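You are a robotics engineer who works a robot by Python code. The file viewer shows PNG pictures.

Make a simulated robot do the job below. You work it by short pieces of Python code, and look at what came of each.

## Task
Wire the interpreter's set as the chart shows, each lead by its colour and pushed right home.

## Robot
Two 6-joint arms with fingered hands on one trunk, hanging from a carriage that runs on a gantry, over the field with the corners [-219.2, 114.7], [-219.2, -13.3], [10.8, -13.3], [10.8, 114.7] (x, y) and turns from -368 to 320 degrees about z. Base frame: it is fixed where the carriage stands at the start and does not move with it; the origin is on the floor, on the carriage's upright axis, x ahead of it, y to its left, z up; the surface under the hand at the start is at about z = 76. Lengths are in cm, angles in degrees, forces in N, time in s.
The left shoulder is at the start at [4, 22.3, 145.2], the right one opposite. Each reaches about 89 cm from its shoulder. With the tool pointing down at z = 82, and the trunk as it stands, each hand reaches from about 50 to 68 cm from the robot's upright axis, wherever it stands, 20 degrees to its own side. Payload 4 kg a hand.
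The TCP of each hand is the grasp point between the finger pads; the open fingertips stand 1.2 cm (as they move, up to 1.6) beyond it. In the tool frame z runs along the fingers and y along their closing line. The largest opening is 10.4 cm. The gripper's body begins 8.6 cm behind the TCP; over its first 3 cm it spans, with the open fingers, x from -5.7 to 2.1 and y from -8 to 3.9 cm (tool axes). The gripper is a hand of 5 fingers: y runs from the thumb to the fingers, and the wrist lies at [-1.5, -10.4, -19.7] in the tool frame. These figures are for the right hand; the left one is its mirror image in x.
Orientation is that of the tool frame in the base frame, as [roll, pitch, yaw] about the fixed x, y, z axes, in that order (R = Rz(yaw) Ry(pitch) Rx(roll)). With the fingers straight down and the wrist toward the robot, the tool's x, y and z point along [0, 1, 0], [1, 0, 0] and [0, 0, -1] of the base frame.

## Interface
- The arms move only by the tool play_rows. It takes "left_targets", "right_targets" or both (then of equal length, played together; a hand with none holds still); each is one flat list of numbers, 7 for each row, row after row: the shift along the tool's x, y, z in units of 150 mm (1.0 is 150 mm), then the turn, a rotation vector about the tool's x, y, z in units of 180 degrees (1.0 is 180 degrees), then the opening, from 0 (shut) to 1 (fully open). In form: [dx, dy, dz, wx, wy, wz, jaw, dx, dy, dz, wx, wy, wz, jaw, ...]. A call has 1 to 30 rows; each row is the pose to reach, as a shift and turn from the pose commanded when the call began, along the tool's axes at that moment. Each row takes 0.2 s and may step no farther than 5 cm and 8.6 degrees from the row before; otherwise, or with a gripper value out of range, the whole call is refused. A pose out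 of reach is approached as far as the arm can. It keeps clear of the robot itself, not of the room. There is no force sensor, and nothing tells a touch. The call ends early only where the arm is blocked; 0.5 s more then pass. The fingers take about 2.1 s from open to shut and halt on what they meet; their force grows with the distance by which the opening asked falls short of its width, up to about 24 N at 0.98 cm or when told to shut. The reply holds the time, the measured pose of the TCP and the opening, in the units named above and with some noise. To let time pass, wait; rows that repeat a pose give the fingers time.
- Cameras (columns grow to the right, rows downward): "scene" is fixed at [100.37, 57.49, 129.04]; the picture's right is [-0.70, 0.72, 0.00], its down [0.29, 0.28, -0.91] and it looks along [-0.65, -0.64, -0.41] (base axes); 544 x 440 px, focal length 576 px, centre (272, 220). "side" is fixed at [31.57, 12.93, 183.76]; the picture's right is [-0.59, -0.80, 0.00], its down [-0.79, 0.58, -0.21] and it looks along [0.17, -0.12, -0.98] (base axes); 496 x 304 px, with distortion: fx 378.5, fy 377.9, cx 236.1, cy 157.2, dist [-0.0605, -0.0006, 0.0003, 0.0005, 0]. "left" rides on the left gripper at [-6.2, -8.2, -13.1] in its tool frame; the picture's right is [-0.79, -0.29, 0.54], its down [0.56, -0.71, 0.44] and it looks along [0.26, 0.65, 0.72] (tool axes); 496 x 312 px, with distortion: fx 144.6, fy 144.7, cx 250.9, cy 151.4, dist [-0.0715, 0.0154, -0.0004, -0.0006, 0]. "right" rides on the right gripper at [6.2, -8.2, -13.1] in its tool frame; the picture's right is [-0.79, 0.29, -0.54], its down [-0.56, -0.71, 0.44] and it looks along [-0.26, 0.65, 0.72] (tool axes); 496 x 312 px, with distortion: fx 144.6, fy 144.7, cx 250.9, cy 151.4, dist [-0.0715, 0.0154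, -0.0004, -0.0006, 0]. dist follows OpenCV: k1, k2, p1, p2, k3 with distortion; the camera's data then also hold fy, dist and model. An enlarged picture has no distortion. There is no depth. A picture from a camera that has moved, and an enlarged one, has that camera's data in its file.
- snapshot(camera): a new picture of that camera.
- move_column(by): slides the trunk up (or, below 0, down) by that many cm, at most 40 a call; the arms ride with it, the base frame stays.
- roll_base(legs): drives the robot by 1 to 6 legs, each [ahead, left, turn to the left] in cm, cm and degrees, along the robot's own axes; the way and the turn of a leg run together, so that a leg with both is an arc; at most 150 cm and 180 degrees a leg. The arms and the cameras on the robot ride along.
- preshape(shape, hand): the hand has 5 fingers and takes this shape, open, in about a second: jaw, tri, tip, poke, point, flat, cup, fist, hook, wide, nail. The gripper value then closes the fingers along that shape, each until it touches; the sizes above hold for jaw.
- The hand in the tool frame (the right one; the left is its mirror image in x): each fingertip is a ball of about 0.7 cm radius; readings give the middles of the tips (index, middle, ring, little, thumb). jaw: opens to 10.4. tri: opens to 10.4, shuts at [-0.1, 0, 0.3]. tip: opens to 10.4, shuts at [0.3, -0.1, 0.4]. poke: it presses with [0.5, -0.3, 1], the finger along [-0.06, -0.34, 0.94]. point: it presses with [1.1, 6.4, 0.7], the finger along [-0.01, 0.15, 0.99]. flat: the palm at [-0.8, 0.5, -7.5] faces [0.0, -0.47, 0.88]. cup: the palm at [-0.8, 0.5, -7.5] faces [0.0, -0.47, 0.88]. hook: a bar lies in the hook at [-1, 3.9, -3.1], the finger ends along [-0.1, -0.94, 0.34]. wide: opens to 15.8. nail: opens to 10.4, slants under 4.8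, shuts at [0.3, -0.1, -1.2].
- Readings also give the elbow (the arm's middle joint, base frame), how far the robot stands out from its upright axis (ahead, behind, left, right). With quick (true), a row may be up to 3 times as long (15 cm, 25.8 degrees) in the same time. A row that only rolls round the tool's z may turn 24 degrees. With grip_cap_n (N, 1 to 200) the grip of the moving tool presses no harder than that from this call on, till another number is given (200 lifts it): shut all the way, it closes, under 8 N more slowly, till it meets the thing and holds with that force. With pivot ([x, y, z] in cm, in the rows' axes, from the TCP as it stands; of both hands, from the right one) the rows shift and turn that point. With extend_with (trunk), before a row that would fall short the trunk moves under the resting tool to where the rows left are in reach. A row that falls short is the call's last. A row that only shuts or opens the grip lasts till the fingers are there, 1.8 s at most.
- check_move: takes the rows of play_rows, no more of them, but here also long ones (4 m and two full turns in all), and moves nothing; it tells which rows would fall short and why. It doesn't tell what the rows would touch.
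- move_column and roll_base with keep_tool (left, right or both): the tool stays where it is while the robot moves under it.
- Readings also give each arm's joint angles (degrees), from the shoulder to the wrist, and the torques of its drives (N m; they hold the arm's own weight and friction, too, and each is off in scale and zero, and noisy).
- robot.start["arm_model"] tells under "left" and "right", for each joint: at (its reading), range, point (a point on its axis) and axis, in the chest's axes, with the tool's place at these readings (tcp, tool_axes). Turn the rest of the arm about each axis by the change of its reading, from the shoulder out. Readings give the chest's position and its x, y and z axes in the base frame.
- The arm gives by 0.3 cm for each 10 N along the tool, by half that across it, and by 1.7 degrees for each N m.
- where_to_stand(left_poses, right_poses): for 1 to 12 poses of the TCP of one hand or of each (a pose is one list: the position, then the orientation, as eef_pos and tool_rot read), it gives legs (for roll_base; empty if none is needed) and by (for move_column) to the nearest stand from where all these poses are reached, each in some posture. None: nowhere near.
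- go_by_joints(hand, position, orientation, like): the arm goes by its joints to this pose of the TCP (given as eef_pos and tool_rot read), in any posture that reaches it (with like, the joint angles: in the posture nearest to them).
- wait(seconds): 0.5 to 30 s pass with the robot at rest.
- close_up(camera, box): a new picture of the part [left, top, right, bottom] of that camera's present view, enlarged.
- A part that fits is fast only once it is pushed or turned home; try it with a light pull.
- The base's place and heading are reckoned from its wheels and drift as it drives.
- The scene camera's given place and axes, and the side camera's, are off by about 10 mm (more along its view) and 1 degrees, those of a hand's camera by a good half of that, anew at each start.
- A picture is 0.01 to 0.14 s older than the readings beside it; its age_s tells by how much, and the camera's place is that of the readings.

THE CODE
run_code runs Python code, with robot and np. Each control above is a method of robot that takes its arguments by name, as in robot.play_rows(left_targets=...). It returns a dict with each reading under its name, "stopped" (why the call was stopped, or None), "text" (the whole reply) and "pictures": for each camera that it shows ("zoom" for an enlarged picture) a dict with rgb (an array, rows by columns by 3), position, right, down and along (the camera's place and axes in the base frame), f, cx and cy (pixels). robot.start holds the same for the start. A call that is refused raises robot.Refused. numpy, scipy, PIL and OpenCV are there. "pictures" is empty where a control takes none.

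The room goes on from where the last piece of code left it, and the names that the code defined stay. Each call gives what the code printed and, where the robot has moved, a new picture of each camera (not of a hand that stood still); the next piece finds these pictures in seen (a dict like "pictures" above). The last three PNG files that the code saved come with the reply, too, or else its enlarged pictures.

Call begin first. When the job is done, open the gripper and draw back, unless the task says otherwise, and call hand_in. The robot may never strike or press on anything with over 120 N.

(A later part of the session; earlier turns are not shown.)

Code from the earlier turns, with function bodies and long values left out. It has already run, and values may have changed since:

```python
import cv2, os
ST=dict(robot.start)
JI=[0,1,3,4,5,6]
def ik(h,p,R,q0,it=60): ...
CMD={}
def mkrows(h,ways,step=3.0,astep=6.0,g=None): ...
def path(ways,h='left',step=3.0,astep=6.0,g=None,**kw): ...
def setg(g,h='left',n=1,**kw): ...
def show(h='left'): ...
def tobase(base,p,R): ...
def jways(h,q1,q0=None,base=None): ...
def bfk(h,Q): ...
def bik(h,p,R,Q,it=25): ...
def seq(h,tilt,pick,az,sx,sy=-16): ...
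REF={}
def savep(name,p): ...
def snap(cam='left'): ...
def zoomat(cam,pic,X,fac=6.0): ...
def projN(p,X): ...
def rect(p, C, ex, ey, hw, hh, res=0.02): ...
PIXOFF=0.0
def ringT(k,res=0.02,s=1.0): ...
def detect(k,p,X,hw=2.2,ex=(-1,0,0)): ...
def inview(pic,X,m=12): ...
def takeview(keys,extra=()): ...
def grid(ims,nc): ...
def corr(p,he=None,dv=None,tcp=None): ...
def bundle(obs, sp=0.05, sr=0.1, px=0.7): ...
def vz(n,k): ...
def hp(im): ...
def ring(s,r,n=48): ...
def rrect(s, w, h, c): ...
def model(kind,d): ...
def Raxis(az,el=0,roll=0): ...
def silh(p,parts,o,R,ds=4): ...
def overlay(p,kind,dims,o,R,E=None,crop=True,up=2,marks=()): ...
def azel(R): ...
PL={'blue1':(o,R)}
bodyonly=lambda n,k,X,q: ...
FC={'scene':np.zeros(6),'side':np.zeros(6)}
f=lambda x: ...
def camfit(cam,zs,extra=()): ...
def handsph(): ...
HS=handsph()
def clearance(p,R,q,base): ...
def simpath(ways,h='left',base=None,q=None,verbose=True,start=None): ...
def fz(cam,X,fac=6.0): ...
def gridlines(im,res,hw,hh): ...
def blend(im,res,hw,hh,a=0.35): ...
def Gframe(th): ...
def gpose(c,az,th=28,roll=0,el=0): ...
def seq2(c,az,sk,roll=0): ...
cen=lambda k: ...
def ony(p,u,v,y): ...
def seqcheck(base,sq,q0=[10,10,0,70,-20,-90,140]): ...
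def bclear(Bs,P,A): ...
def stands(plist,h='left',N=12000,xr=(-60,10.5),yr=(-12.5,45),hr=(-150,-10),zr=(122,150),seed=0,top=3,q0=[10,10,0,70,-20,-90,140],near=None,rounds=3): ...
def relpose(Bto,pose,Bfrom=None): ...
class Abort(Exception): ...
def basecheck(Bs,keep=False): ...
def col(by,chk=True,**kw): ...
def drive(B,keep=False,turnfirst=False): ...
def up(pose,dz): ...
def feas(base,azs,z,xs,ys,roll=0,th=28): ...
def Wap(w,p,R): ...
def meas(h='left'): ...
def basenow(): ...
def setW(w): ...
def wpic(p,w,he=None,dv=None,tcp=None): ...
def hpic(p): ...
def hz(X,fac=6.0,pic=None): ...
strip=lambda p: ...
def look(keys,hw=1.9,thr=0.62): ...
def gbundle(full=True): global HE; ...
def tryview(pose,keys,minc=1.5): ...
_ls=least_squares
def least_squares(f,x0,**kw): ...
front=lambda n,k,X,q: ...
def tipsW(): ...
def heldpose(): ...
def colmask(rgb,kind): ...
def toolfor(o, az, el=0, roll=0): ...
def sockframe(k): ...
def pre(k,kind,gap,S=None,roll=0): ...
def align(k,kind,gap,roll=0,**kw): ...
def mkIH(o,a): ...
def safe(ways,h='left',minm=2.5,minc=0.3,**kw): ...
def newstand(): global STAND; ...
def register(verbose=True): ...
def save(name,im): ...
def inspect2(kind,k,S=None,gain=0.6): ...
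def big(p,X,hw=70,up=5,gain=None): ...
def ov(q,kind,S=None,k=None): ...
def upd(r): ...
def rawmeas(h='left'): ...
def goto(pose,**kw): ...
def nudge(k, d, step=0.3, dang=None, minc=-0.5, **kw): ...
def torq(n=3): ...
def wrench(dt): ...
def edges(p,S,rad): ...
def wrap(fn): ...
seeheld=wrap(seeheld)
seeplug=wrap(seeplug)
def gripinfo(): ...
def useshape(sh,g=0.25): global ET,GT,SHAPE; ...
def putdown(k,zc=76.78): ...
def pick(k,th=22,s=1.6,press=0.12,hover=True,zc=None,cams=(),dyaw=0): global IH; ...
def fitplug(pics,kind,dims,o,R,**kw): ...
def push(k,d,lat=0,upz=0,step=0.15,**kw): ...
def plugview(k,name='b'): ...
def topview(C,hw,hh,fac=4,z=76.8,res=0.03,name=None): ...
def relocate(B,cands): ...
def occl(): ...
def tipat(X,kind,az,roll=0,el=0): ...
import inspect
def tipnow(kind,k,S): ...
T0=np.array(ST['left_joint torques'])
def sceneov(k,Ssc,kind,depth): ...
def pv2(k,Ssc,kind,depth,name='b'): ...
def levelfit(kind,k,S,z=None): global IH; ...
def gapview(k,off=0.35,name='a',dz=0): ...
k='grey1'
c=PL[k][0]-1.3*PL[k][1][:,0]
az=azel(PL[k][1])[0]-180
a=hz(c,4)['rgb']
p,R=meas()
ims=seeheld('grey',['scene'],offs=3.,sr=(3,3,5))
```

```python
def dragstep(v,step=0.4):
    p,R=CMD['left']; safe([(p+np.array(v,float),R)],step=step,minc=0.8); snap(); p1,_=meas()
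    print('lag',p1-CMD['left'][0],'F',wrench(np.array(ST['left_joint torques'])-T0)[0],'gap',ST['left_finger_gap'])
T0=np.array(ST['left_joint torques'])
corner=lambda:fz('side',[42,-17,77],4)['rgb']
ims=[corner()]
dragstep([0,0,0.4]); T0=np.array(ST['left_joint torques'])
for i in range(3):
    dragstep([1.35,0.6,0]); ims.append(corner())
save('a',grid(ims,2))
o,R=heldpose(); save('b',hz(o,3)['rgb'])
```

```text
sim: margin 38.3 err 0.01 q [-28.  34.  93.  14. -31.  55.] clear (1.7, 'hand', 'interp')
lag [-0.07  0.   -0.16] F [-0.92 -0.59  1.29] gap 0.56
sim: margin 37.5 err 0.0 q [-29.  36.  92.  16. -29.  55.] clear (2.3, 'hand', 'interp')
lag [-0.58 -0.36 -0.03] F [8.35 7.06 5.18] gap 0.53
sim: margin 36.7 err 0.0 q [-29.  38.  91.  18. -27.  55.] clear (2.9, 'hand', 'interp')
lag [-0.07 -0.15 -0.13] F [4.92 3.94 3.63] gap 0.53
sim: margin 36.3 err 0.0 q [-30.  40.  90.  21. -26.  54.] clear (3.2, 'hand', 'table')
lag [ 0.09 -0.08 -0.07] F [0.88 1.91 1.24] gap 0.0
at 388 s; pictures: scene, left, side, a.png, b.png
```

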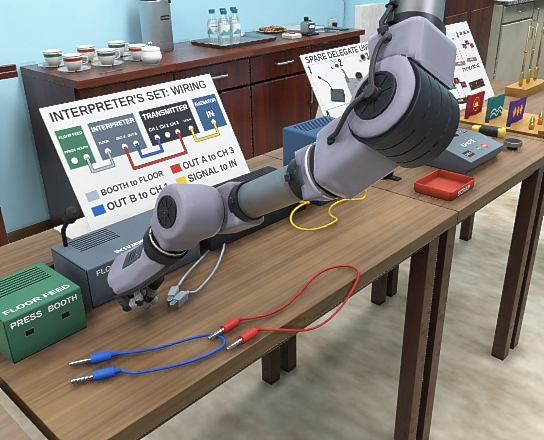

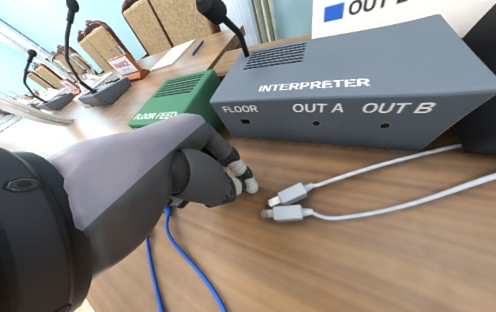

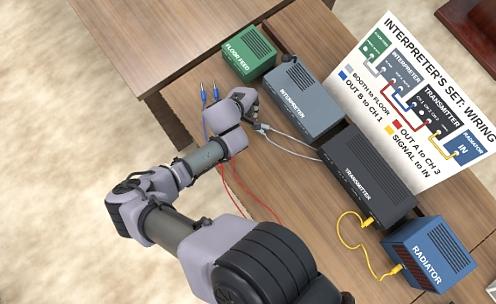

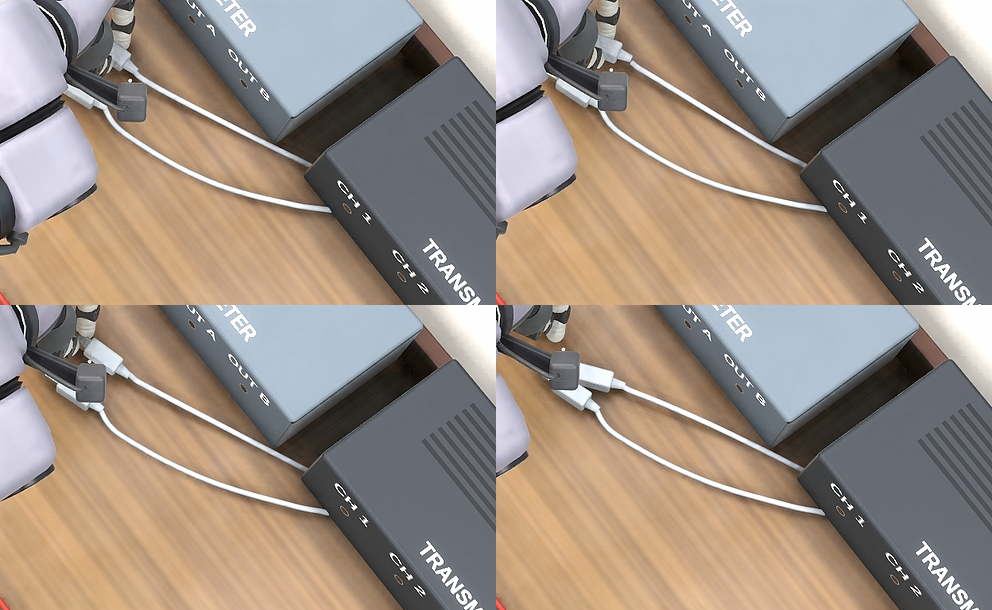

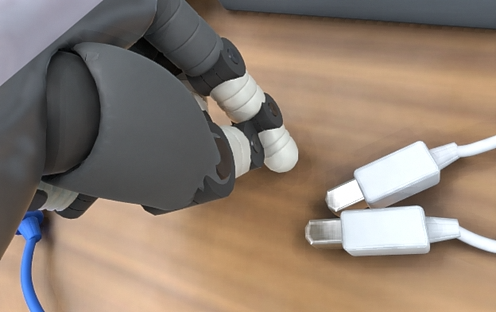

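```python
p,R=CMD['left']; safe([(p+[0,1,4],R)],minc=1)
setg(0.21,n=2,grip_cap_n=200)
goto(gpose([50,-11,82],-140,20),minc=1.5)
X=np.array([37.5,-19.3,76.6])
a=big(hz(X),X,170,3.5,0.55)['rgb']
save('a',a)
save('b',big(fz('scene',X),X,170,3.5,0.55)['rgb'])
print(REF.keys())
```

```text
sim: margin 27.7 err 0.01 q [-38.  48.  97.  14. -25.  69.] clear (4.0, 'hand', 'interp')
sim: margin 27.2 err 0.01 q [-38.  33. 107.  -4. -39.  88.] clear (5.3, 'hand', 'interp')
dict_keys(['s1', 's2', 's3', 's4', 's5', 's6', 's7', 't1', 't2', 't3', 't4', 't5'])
at 391 s; pictures: scene, left, side, a.png, b.png
```

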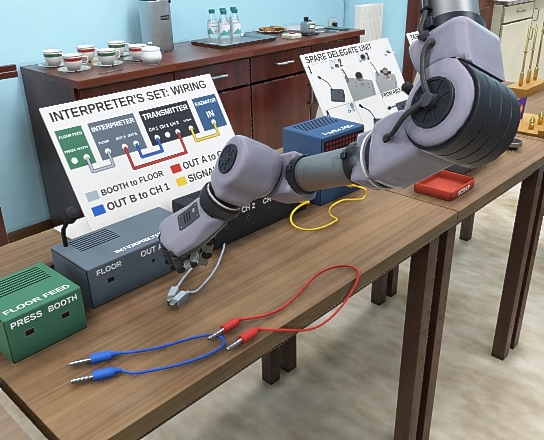

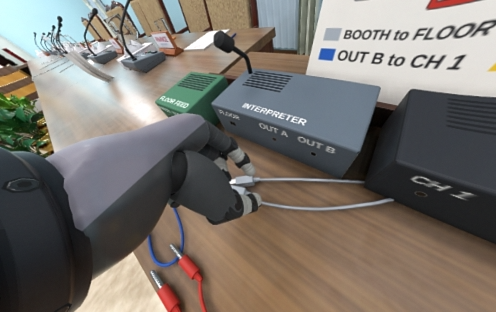

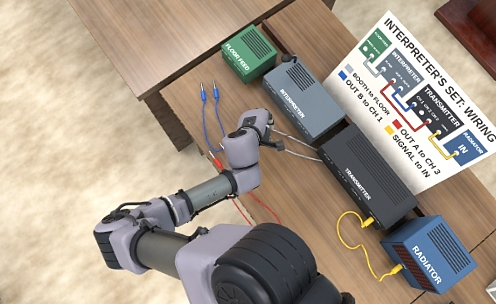

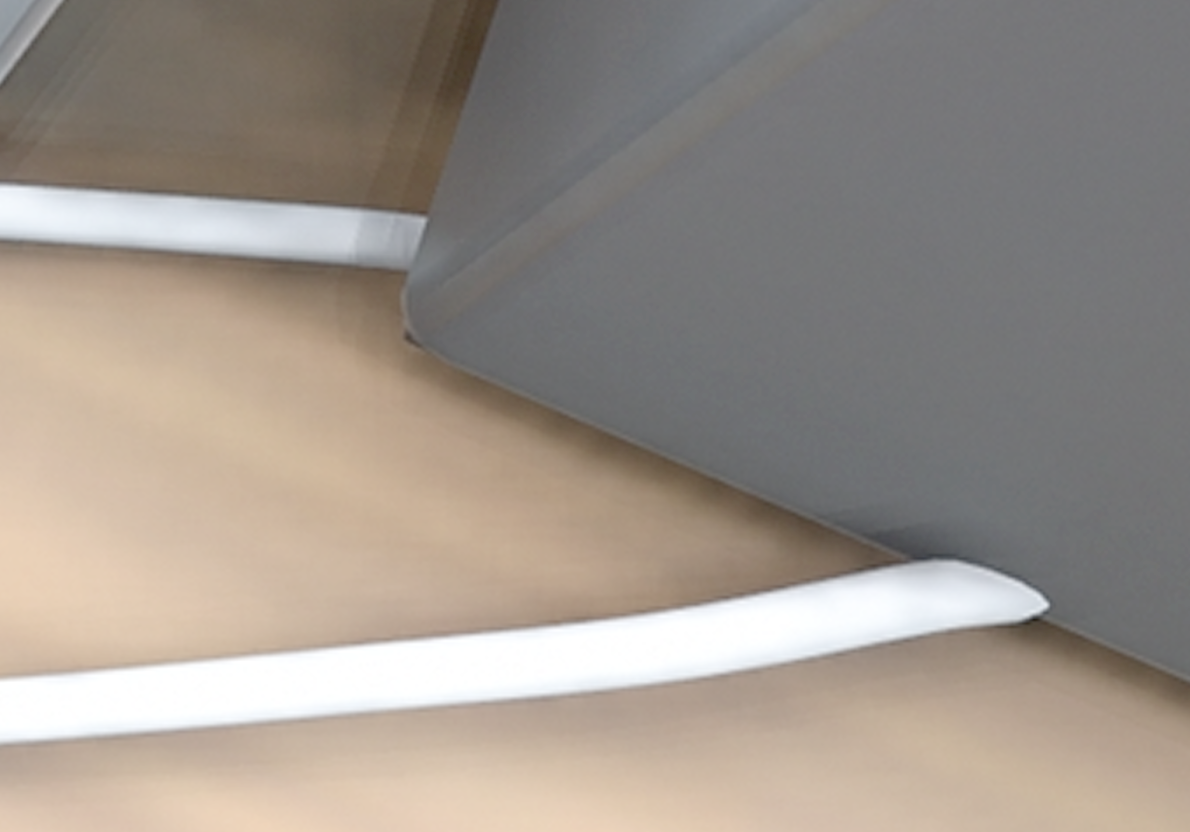

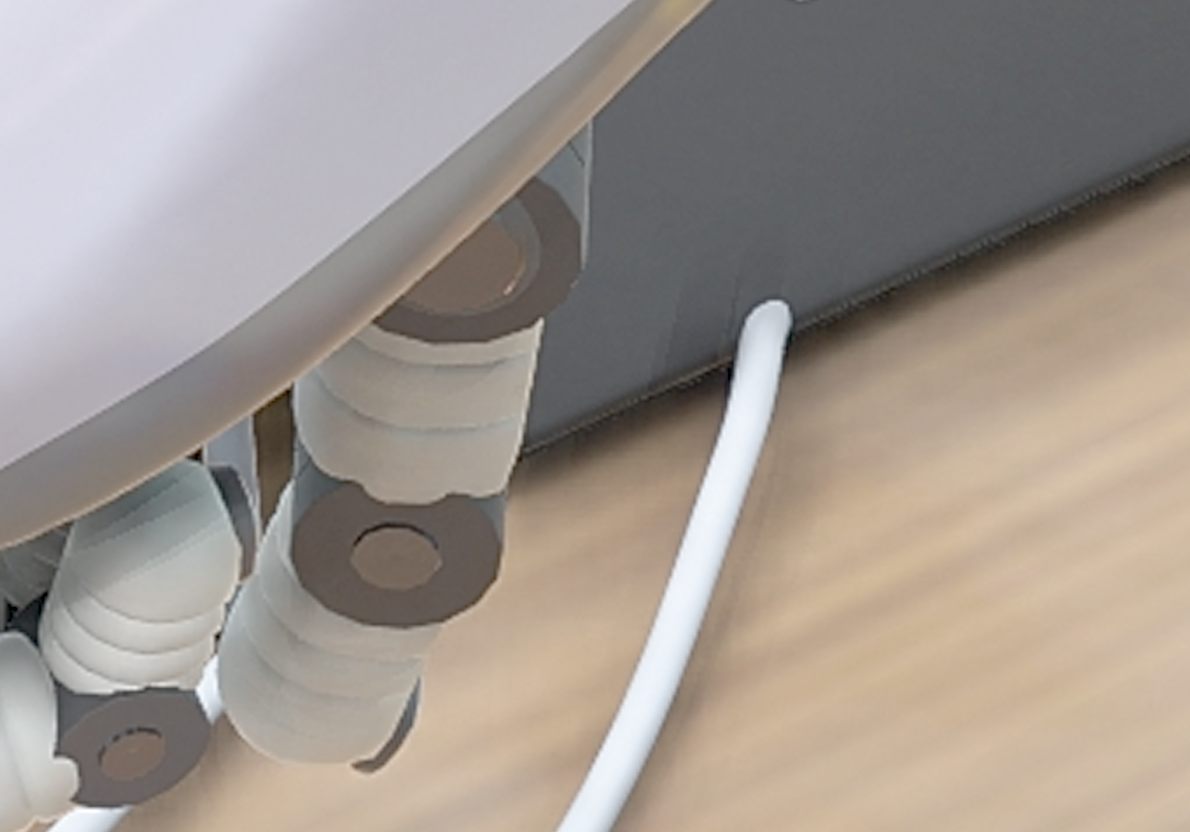

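```python
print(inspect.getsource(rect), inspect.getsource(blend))
for k,p in REF.items():
    try:
        pp=corr(p,FC['scene' if k[0]=='s' else 'side']); print(k,round(p['f']),[np.round(projN(pp,X)).tolist() for X in ([12,-19.1,76.2],[36,-19.1,76.2],[45,-19.1,76.2],[62,-19.1,76.2])])
    except Exception as e: print(k,e)
```

```text
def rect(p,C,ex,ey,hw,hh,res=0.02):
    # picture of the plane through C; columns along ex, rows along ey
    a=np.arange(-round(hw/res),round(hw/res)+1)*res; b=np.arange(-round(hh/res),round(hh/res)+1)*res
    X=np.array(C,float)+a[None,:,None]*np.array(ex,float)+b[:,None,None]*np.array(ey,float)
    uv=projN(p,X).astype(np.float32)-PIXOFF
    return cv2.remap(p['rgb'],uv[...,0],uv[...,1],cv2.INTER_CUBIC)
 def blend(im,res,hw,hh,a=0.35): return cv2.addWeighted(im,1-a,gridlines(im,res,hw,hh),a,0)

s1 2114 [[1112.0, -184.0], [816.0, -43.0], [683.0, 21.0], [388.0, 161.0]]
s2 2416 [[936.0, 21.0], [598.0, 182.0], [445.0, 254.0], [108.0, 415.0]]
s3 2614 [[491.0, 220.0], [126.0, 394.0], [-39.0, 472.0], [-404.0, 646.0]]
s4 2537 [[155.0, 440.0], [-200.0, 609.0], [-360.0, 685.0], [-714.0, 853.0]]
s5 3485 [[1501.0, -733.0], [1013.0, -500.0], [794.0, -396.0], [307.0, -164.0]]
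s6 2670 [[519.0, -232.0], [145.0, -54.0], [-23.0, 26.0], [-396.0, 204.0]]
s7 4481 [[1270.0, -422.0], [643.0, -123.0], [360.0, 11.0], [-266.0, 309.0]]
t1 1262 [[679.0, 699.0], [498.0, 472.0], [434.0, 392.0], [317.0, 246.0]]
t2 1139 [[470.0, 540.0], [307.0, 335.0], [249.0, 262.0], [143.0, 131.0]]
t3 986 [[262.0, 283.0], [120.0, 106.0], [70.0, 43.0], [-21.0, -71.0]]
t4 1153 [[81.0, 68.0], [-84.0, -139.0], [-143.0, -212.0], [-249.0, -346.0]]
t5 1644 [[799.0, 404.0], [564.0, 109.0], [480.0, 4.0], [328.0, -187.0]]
at 391 s; pictures: none, as the robot has not moved
```

```python
g=lambda im,gm=0.55:(255*(im/255.)**gm).astype(np.uint8)
rows=[]
for k,xc in (('s2',46),('s3',25)):
    pp=corr(REF[k],FC['scene']); im=g(rect(pp,[xc,-19.1,77.0],[-1,0,0],[0,0,-1],17,1.6,0.02))
    im=cv2.resize(im,None,fx=1,fy=2,interpolation=cv2.INTER_CUBIC)
    for z in (76.0,76.2,76.4,76.6): 
        y=int(round((1.6+77.0-z)/0.02*2)); im[y,::12]=(255,0,0); im[y,1::12]=(255,0,0)
    rows.append(im)
save('a',np.vstack(rows))
pp=corr(REF['s2'],FC['scene']); a=big(pp,np.array([38,-19.3,76.6]),90,7,0.5)['rgb']; save('b',a)
```

```text
at 391 s; pictures: a.png, b.png
```

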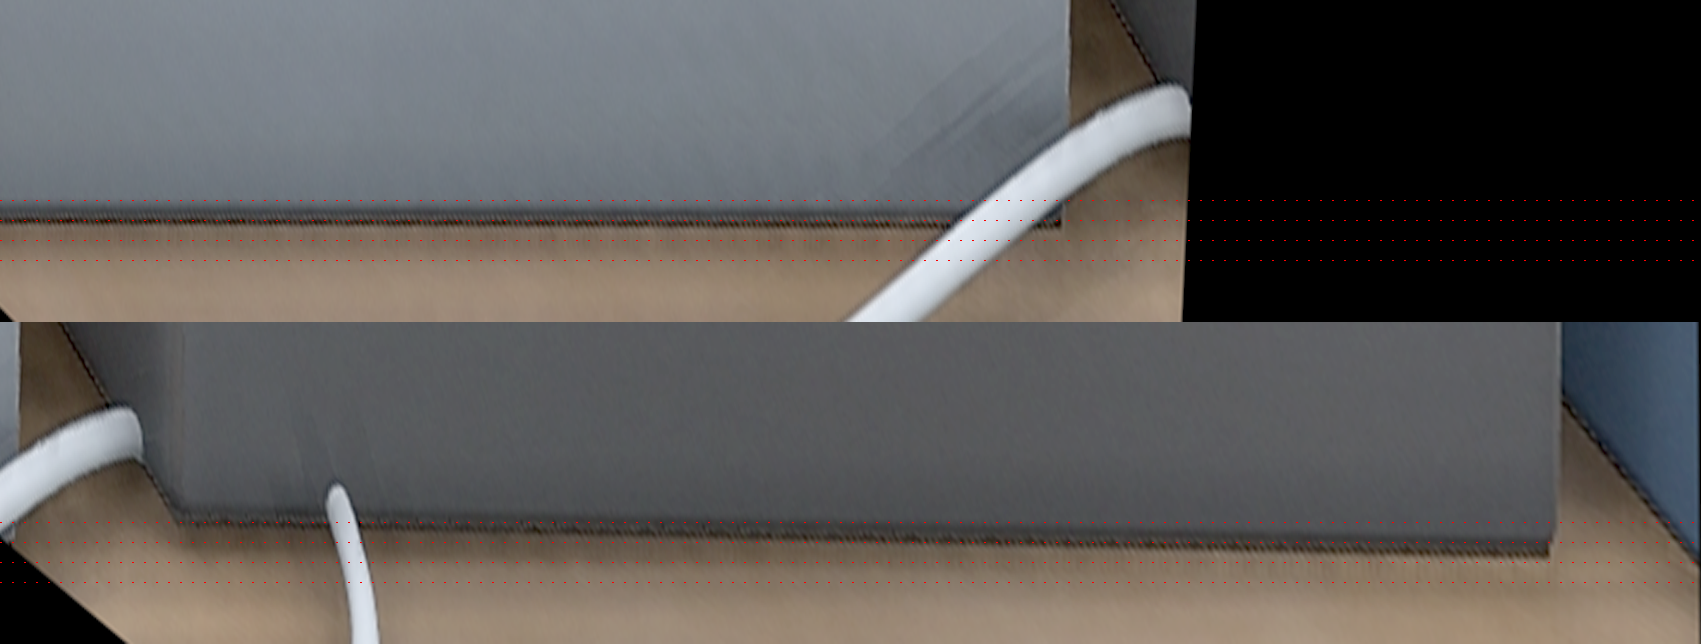

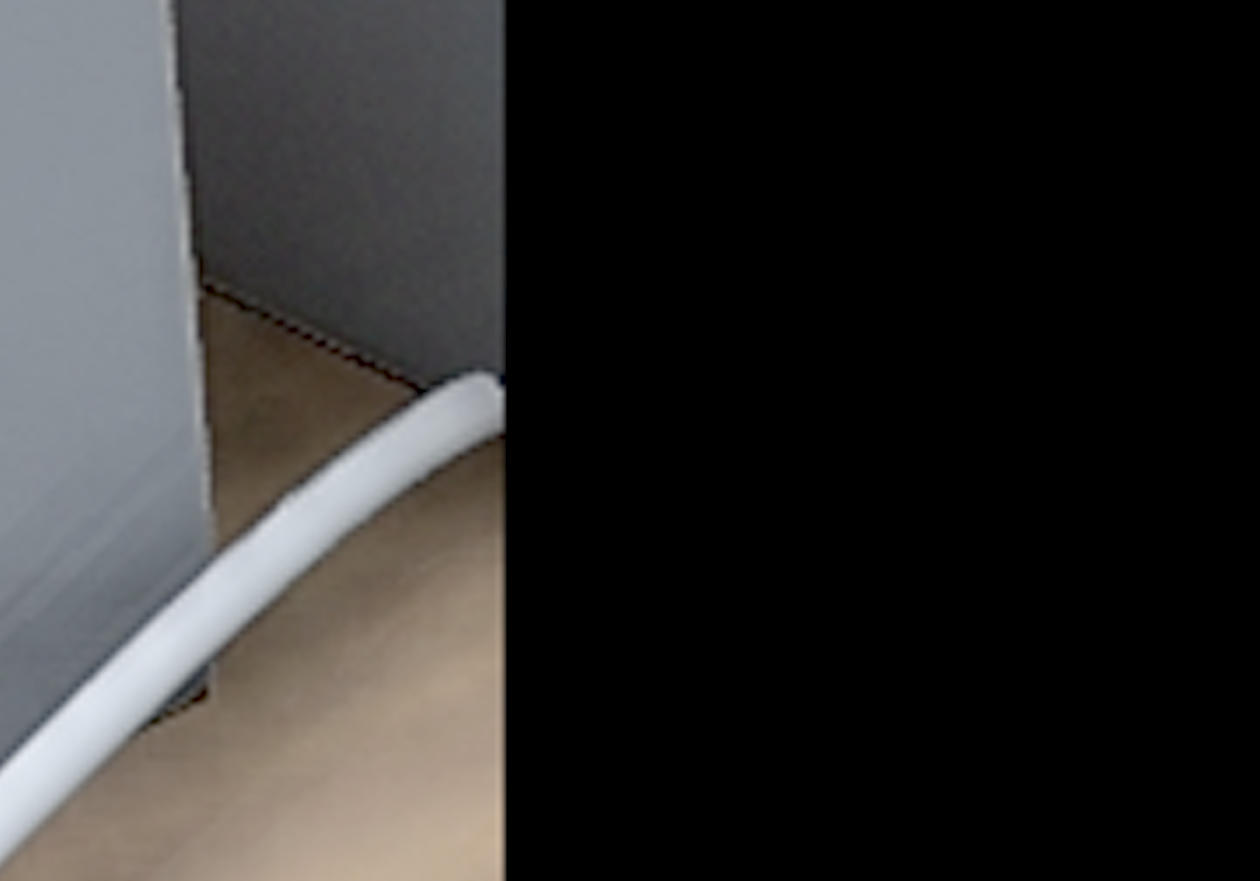

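```python
goto(gpose([57,-10,82],-156,15),minc=1.5)
pic=hz([53,-11,77],2.5)
res=0.015; im=blend(rect(pic,[52,-11.5,77.4],[1,0,0],[0,-1,0],8,5,res),res,8,5,0.25); save('a',im)
save('b',big(fz('scene',[53,-11,77]),np.array([53,-11,77]),170,3.5,0.9)['rgb'])
```

```text
sim: margin 24.4 err 0.01 q [-42.  49.  99.   9. -25.  76.] clear (6.0, 'hand', 'interp')
at 392 s; pictures: scene, left, side, a.png, b.png
```

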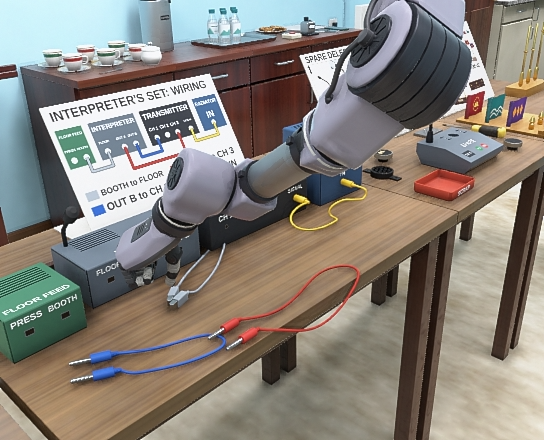

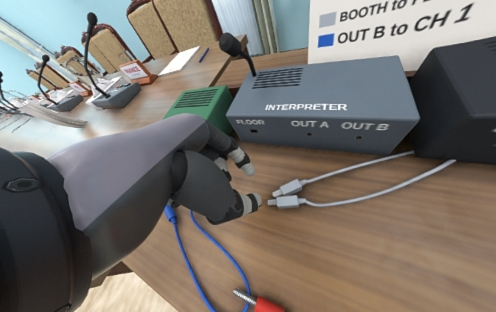

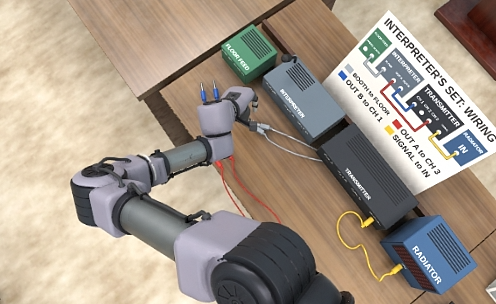

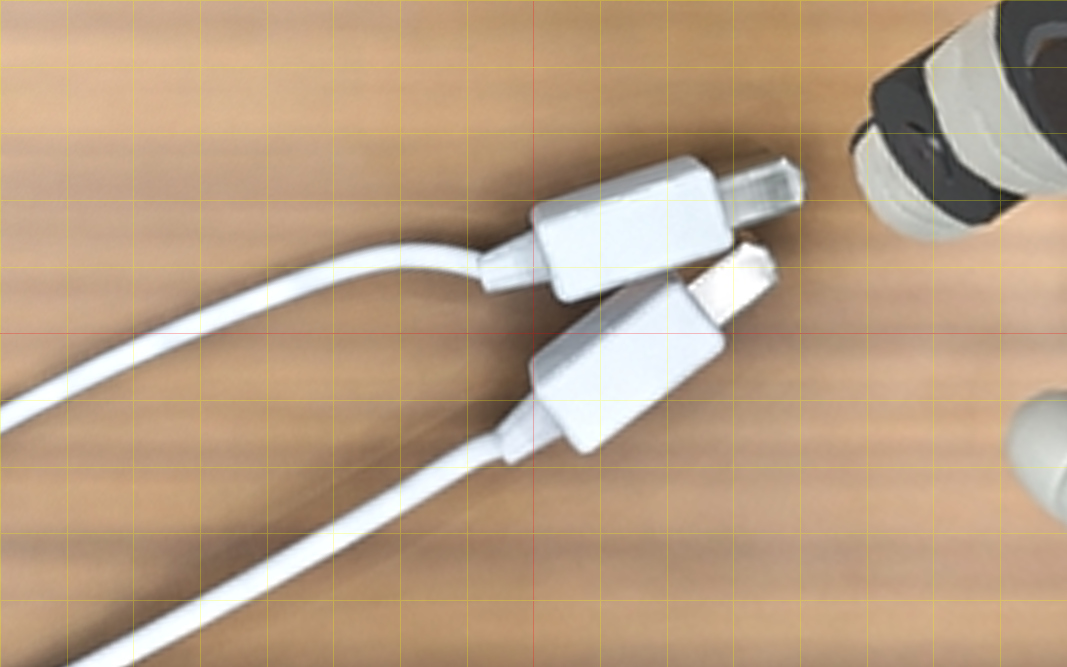

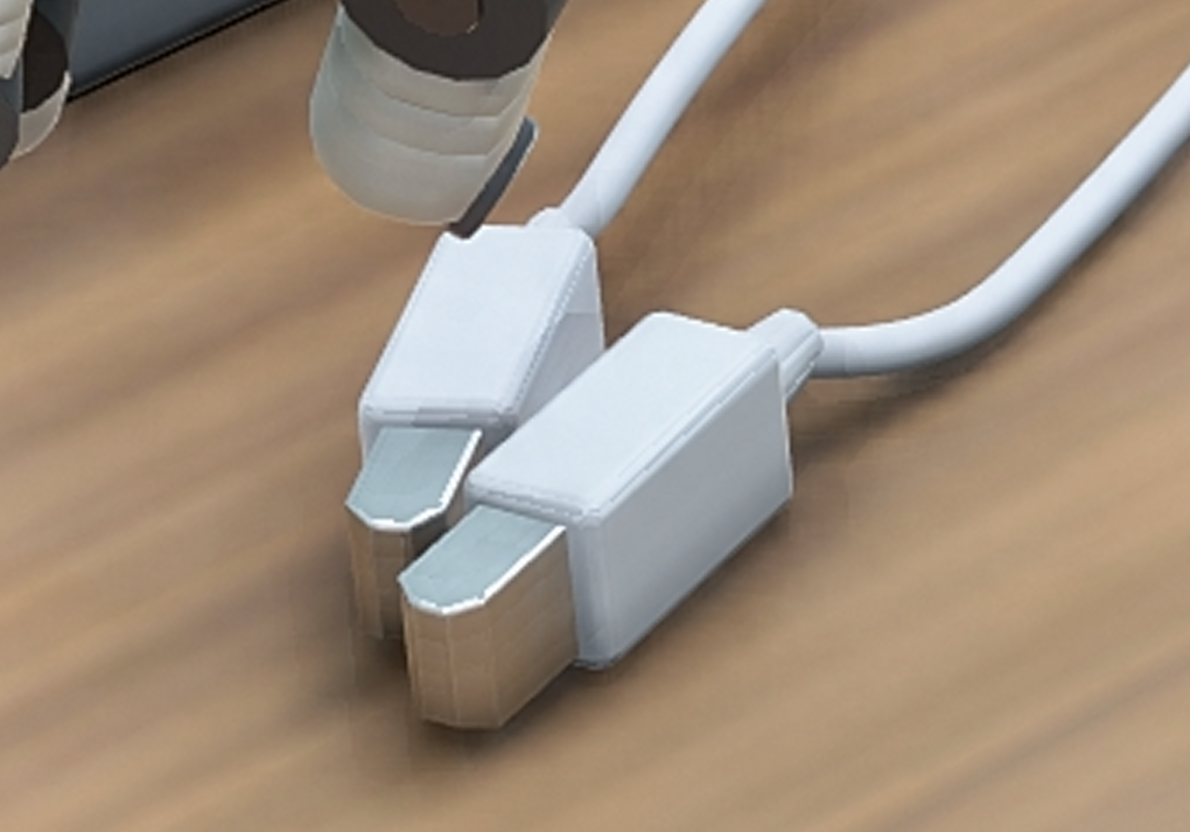

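```python
PL['grey1']=(np.array([54.45,-10.9,76.96]),Raxis(38))
ims=[]
for k in ('grey1','grey2'): ims+=seeplug(k,['scene'],offs=3.,sp=(.4,.4,.03),sr=(1,1,5))
save('a',grid(ims,2))
k='grey1'; c=PL[k][0]-3.55*PL[k][1][:,0]; c[2]=77.05; az=azel(PL[k][1])[0]-180-5
setg(0.115,n=2)
goto(gpose(c+[0,0,2.2],az,15),minc=1.0); print(tipsW(),c)
b=[hz(c,4)['rgb']]
safe([gpose(c+[0,0,1.0],az,15)],step=0.6,minc=1.0); b.append(hz(c,4)['rgb'])
save('b',grid(b,2))
```

```text
fit score 84 [81, 45] | grey1 [ 54.48 -11.09  76.95] (38.0, -0.4) moved [ 0.03 -0.19 -0.01]
fit score 86 [60, 53] | grey2 [54.47 -9.65 76.95] (18.5, 0.2) moved [ 0.36  0.15 -0.02]
sim: margin 28.7 err 0.01 q [-30.  31. 100.   1. -39.  71.] clear (2.6, 'hand', 'interp')
sim: margin 35.9 err 0.0 q [-30.  31. 100.   1. -39.  71.] clear (2.6, 'hand', 'interp')
[[ 52.37 -14.49  79.06]
 [ 50.93 -12.26  79.08]] [ 51.68 -13.27  77.05]
sim: margin 37.1 err 0.0 q [-29.  29.  97.   1. -37.  69.] clear (2.6, 'hand', 'interp')
at 395 s; pictures: scene, left, side, a.png, b.png
```

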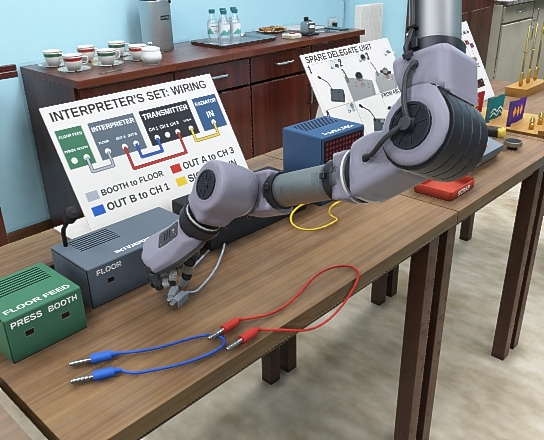

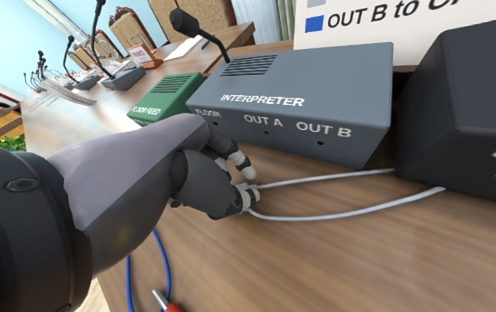

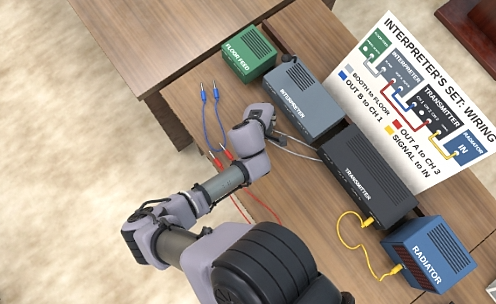

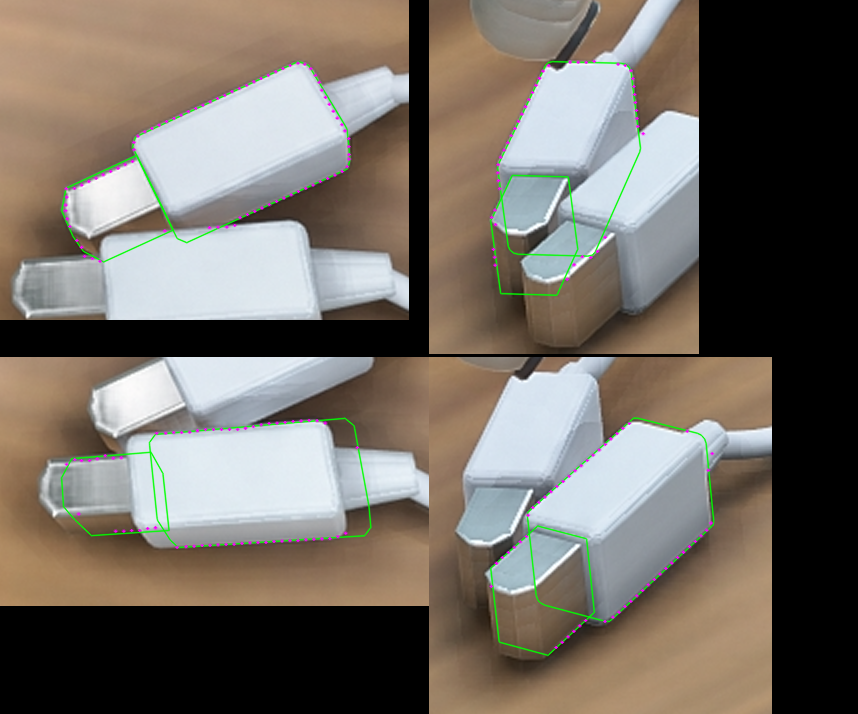

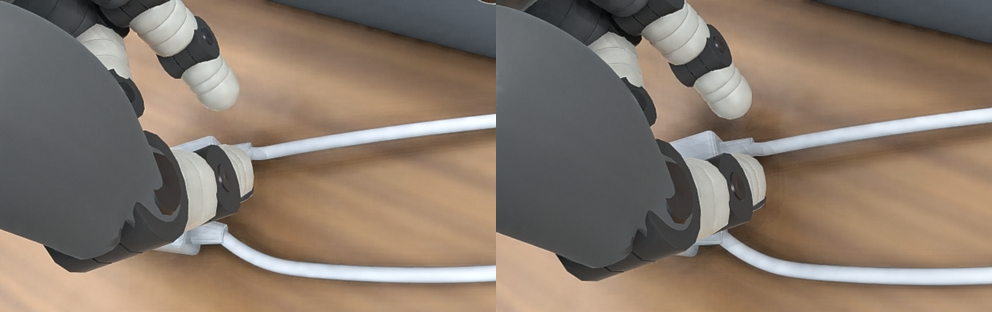

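```python
safe([gpose(c,az,15)],step=0.5,minc=1.0); snap(); print(tipsW(), meas()[0]-CMD['left'][0])
setg(0.0,n=3,grip_cap_n=30); snap(); print(ST['left_finger_gap'],tipsW())
def boxpatch(X=(33,-22,83.7),hw=4.5,hh=4.5):
    p=fz('side',[38,-19,80],4); return p,cv2.cvtColor(rect(p,X,[1,0,0],[0,-1,0],hw,hh,0.03),cv2.COLOR_RGB2GRAY).astype(np.float32)
def shift(a,b,res=0.03):
    m=40; T=a[m:-m,m:-m]; c_=cv2.matchTemplate(b,T,cv2.TM_CCOEFF_NORMED); j,i=np.unravel_index(np.argmax(c_),c_.shape); return np.round([(i-m)*res,-(j-m)*res],2),round(float(c_.max()),2)
p0,B0=boxpatch(); ims=[p0['rgb']]; hs=[hz(c,3)['rgb']]
T0=np.array(ST['left_joint torques']); u=np.array([np.cos(np.radians(28)),np.sin(np.radians(28)),0.03])
for i in range(5):
    dragstep(u*0.5,0.25); p1,B1=boxpatch(); s,q=shift(B0,B1); print('box',s,q)
    F=np.linalg.norm(wrench(np.array(ST['left_joint torques'])-T0)[0][:2])
    if F>25 or np.linalg.norm(s)>0.3: break
ims.append(p1['rgb']); hs.append(hz(c+u*1.5,3)['rgb'])
save('a',grid(ims+hs,2))
```

```text
sim: margin 38.0 err 0.0 q [-28.  28.  95.   1. -36.  68.] clear (2.6, 'hand', 'interp')
[[ 52.41 -14.34  76.87]
 [ 50.97 -12.11  76.89]] [ 0.09 -0.05 -0.15]
0.02 [[ 51.27 -12.74  77.5 ]
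 [ 52.76 -13.13  77.28]]
sim: margin 37.7 err 0.01 q [-28.  29.  95.   1. -35.  69.] clear (2.8, 'hand', 'table')
lag [ 0.02  0.01 -0.1 ] F [0.39 1.45 1.33] gap 0.02
box [0. 0.] 1.0
sim: margin 37.3 err 0.01 q [-29.  30.  94.   1. -35.  69.] clear (2.8, 'hand', 'table')
lag [-0.02 -0.03 -0.27] F [2.17 1.79 1.91] gap 0.02
box [0. 0.] 1.0
sim: margin 37.0 err 0.01 q [-29.  30.  94.   2. -34.  70.] clear (2.8, 'hand', 'table')
lag [ 0.05  0.17 -0.18] F [ 2.91  0.27 -0.  ] gap 0.02
box [0. 0.] 1.0
sim: margin 36.6 err 0.01 q [-29.  31.  94.   2. -33.  70.] clear (2.8, 'hand', 'table')
lag [ 0.02  0.1  -0.11] F [ 2.18  0.22 -0.45] gap 0.02
box [0. 0.] 1.0
sim: margin 36.2 err 0.01 q [-30.  32.  94.   3. -33.  70.] clear (2.8, 'hand', 'table')
lag [-0.02 -0.05 -0.18] F [3.16 1.24 2.18] gap 0.02
box [0. 0.] 1.0
at 403 s; pictures: scene, left, side, a.png
```

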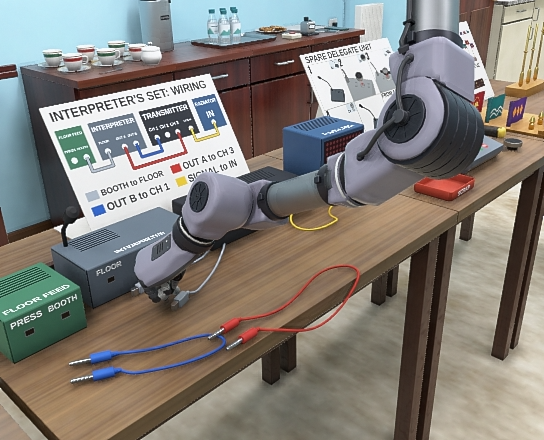

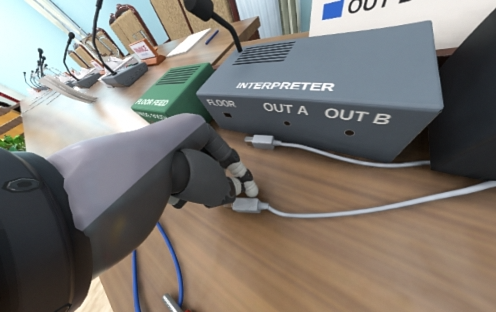

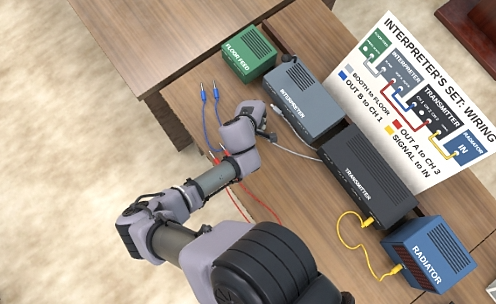

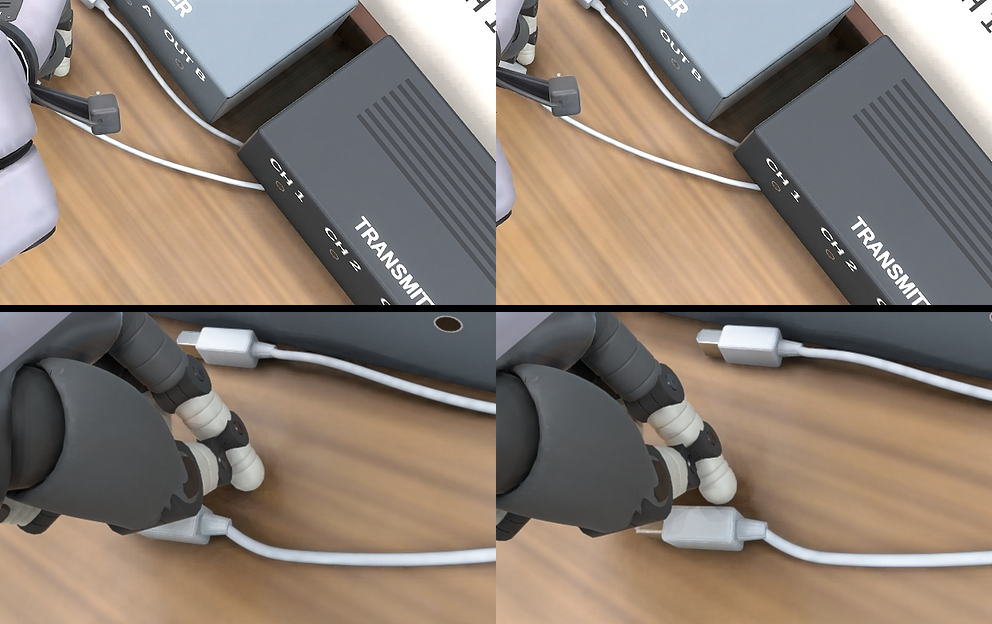

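```python
p,R=CMD['left']; safe([(p+[0,0,3],R)],step=0.8,minc=1); setg(0.21,n=2,grip_cap_n=200)
goto(gpose([52,-8,86],-120,20),minc=1.5)
ps=fz('side',[30,-27,83],2.6); res=0.03
im=blend(g(rect(ps,[30,-28,83.8],[1,0,0],[0,-1,0],16,13,res),0.7),res,16,13,0.25); save('a',im)
X=np.array([39,-30,80]); save('b',grid([big(hz(X,3),X,200,2,0.6)['rgb'],big(fz('scene',X,4),X,200,2,0.6)['rgb']],2))
```

```text
sim: margin 32.6 err 0.0 q [-33.  36. 100.   3. -36.  75.] clear (3.9, 'hand', 'interp')
sim: margin 20.8 err 0.0 q [-45.  38. 116. -13. -54. 115.] clear (5.2, 'hand', 'interp')
sim: margin 20.8 err 0.0 q [-45.  38. 116. -13. -54. 115.] clear (11.1, 'hand', 'table')
at 407 s; pictures: scene, left, side, a.png, b.png
```

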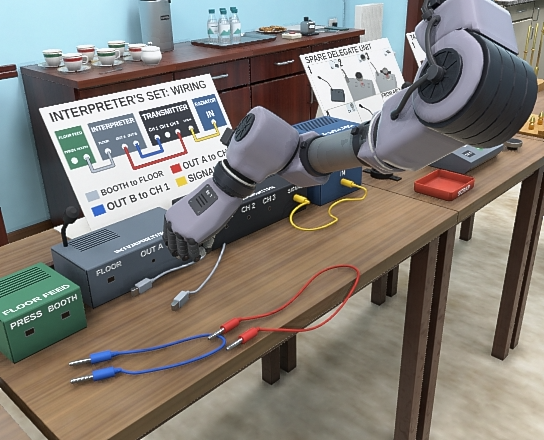

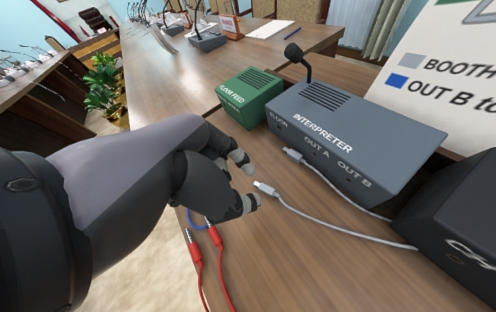

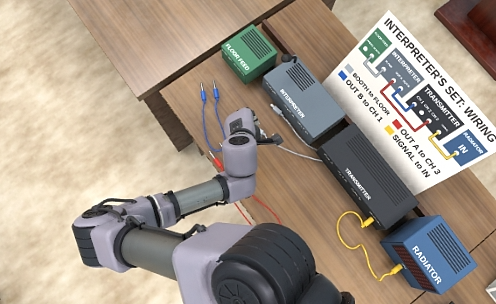

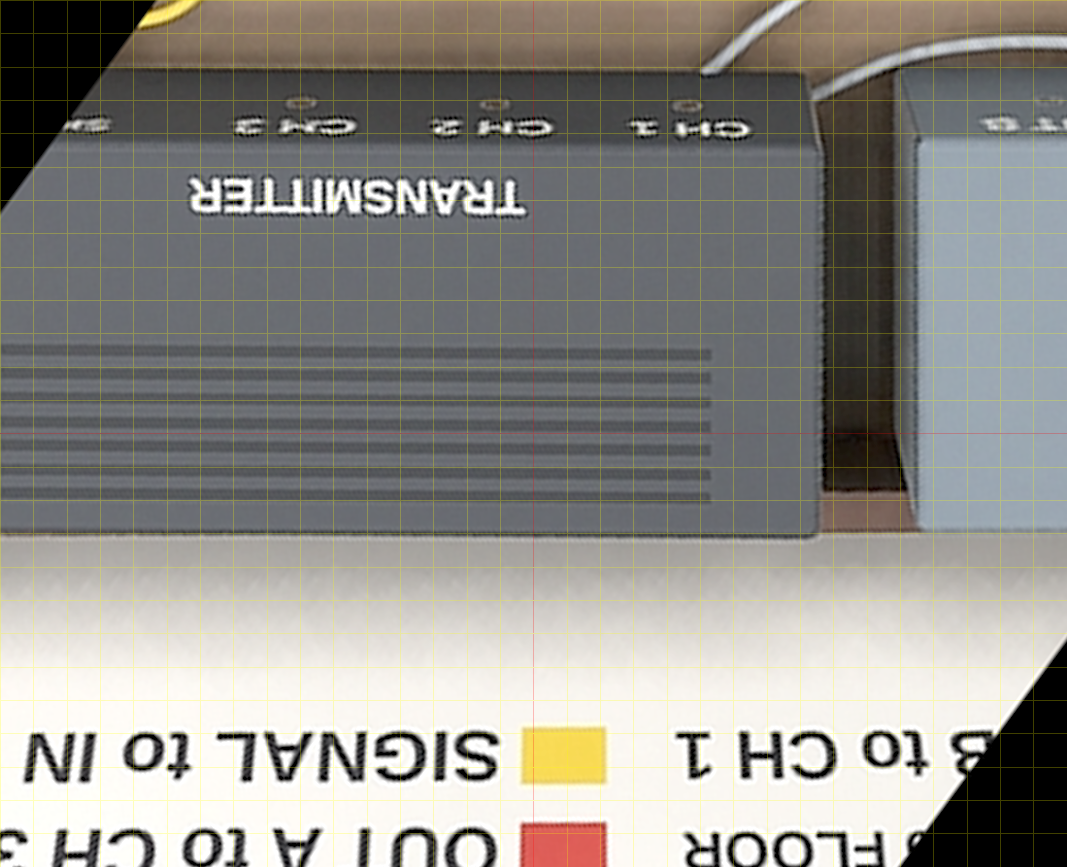

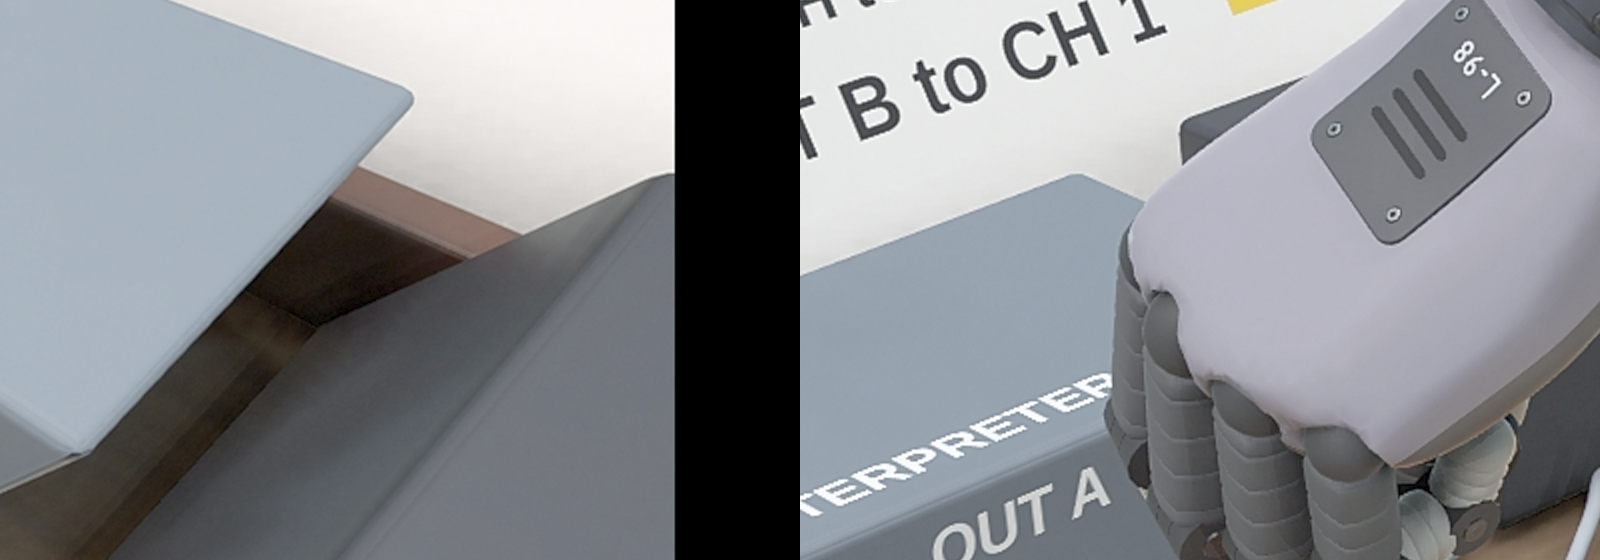

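```python
def blob(p,X,col,rad=60):
    im=p['rgb'].astype(int); R_,G_,B_=im[...,0],im[...,1],im[...,2]
    m={'y':(R_>150)&(G_>120)&(R_-B_>70),'r':(R_>130)&(R_-G_>70),'b':(B_>120)&(B_-R_>70)}[col].astype(np.uint8)
    n,lab,st,ce=cv2.connectedComponentsWithStats(m); u=projN(p,X); 
    o=[(np.linalg.norm(ce[i]-u),i) for i in range(1,n) if st[i,4]>60 and st[i,4]>0.55*st[i,2]*st[i,3]*0.8]; d,i=min(o); return ce[i]+PIXOFF,st[i],d
pts=[]
for col_,X in (('y',[31,-38,84]),('r',[31,-40,87])):
    pa=fz('side',X,4); pb=fz('scene',X,4)
    ua=blob(pa,X,col_); ub=blob(pb,X,col_); s=_ls(lambda Y:np.r_[projN(pa,Y)-ua[0],projN(pb,Y)-ub[0]],np.array(X,float)); print(col_,ua,ub,s.x,s.fun); pts.append(s.x)
save('a',grid([pa['rgb'],pb['rgb']],2))
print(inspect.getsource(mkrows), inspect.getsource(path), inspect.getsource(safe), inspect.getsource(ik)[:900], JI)
print(meas('right'),ST['right_joint angles'])
```

```text
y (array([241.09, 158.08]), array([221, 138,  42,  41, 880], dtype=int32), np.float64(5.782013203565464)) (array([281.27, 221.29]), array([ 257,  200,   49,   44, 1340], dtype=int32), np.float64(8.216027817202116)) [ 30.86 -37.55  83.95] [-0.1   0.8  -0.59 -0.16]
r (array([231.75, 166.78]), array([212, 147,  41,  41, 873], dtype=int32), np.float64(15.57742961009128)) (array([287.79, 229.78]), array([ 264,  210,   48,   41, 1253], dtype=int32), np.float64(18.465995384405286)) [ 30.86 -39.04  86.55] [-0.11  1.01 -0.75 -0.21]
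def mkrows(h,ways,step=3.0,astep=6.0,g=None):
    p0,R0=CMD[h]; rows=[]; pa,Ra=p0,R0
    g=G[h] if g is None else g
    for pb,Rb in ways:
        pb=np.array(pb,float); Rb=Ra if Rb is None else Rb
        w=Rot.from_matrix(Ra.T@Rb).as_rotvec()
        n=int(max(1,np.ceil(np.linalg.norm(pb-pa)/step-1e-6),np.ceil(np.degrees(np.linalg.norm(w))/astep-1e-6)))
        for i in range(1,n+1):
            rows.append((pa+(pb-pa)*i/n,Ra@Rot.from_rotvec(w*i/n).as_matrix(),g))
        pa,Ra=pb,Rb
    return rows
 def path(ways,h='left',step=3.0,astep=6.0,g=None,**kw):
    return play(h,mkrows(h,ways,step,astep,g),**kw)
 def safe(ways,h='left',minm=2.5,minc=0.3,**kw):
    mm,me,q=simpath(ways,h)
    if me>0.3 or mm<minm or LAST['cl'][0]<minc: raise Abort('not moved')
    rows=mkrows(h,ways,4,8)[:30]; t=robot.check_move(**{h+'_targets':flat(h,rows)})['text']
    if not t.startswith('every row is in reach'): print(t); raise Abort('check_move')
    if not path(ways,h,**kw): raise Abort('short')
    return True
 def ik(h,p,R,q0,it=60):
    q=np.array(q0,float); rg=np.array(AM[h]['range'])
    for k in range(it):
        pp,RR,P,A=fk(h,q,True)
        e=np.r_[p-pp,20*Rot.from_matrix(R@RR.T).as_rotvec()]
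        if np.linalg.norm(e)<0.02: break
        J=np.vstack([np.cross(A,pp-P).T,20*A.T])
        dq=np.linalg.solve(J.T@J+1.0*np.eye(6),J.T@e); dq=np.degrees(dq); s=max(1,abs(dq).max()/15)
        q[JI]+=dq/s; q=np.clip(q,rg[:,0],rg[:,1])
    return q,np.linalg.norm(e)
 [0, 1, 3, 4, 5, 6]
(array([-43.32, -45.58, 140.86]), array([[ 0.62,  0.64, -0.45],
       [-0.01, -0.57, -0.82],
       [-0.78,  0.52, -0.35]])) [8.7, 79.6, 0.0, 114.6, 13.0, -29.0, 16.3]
at 407 s; pictures: a.png
```

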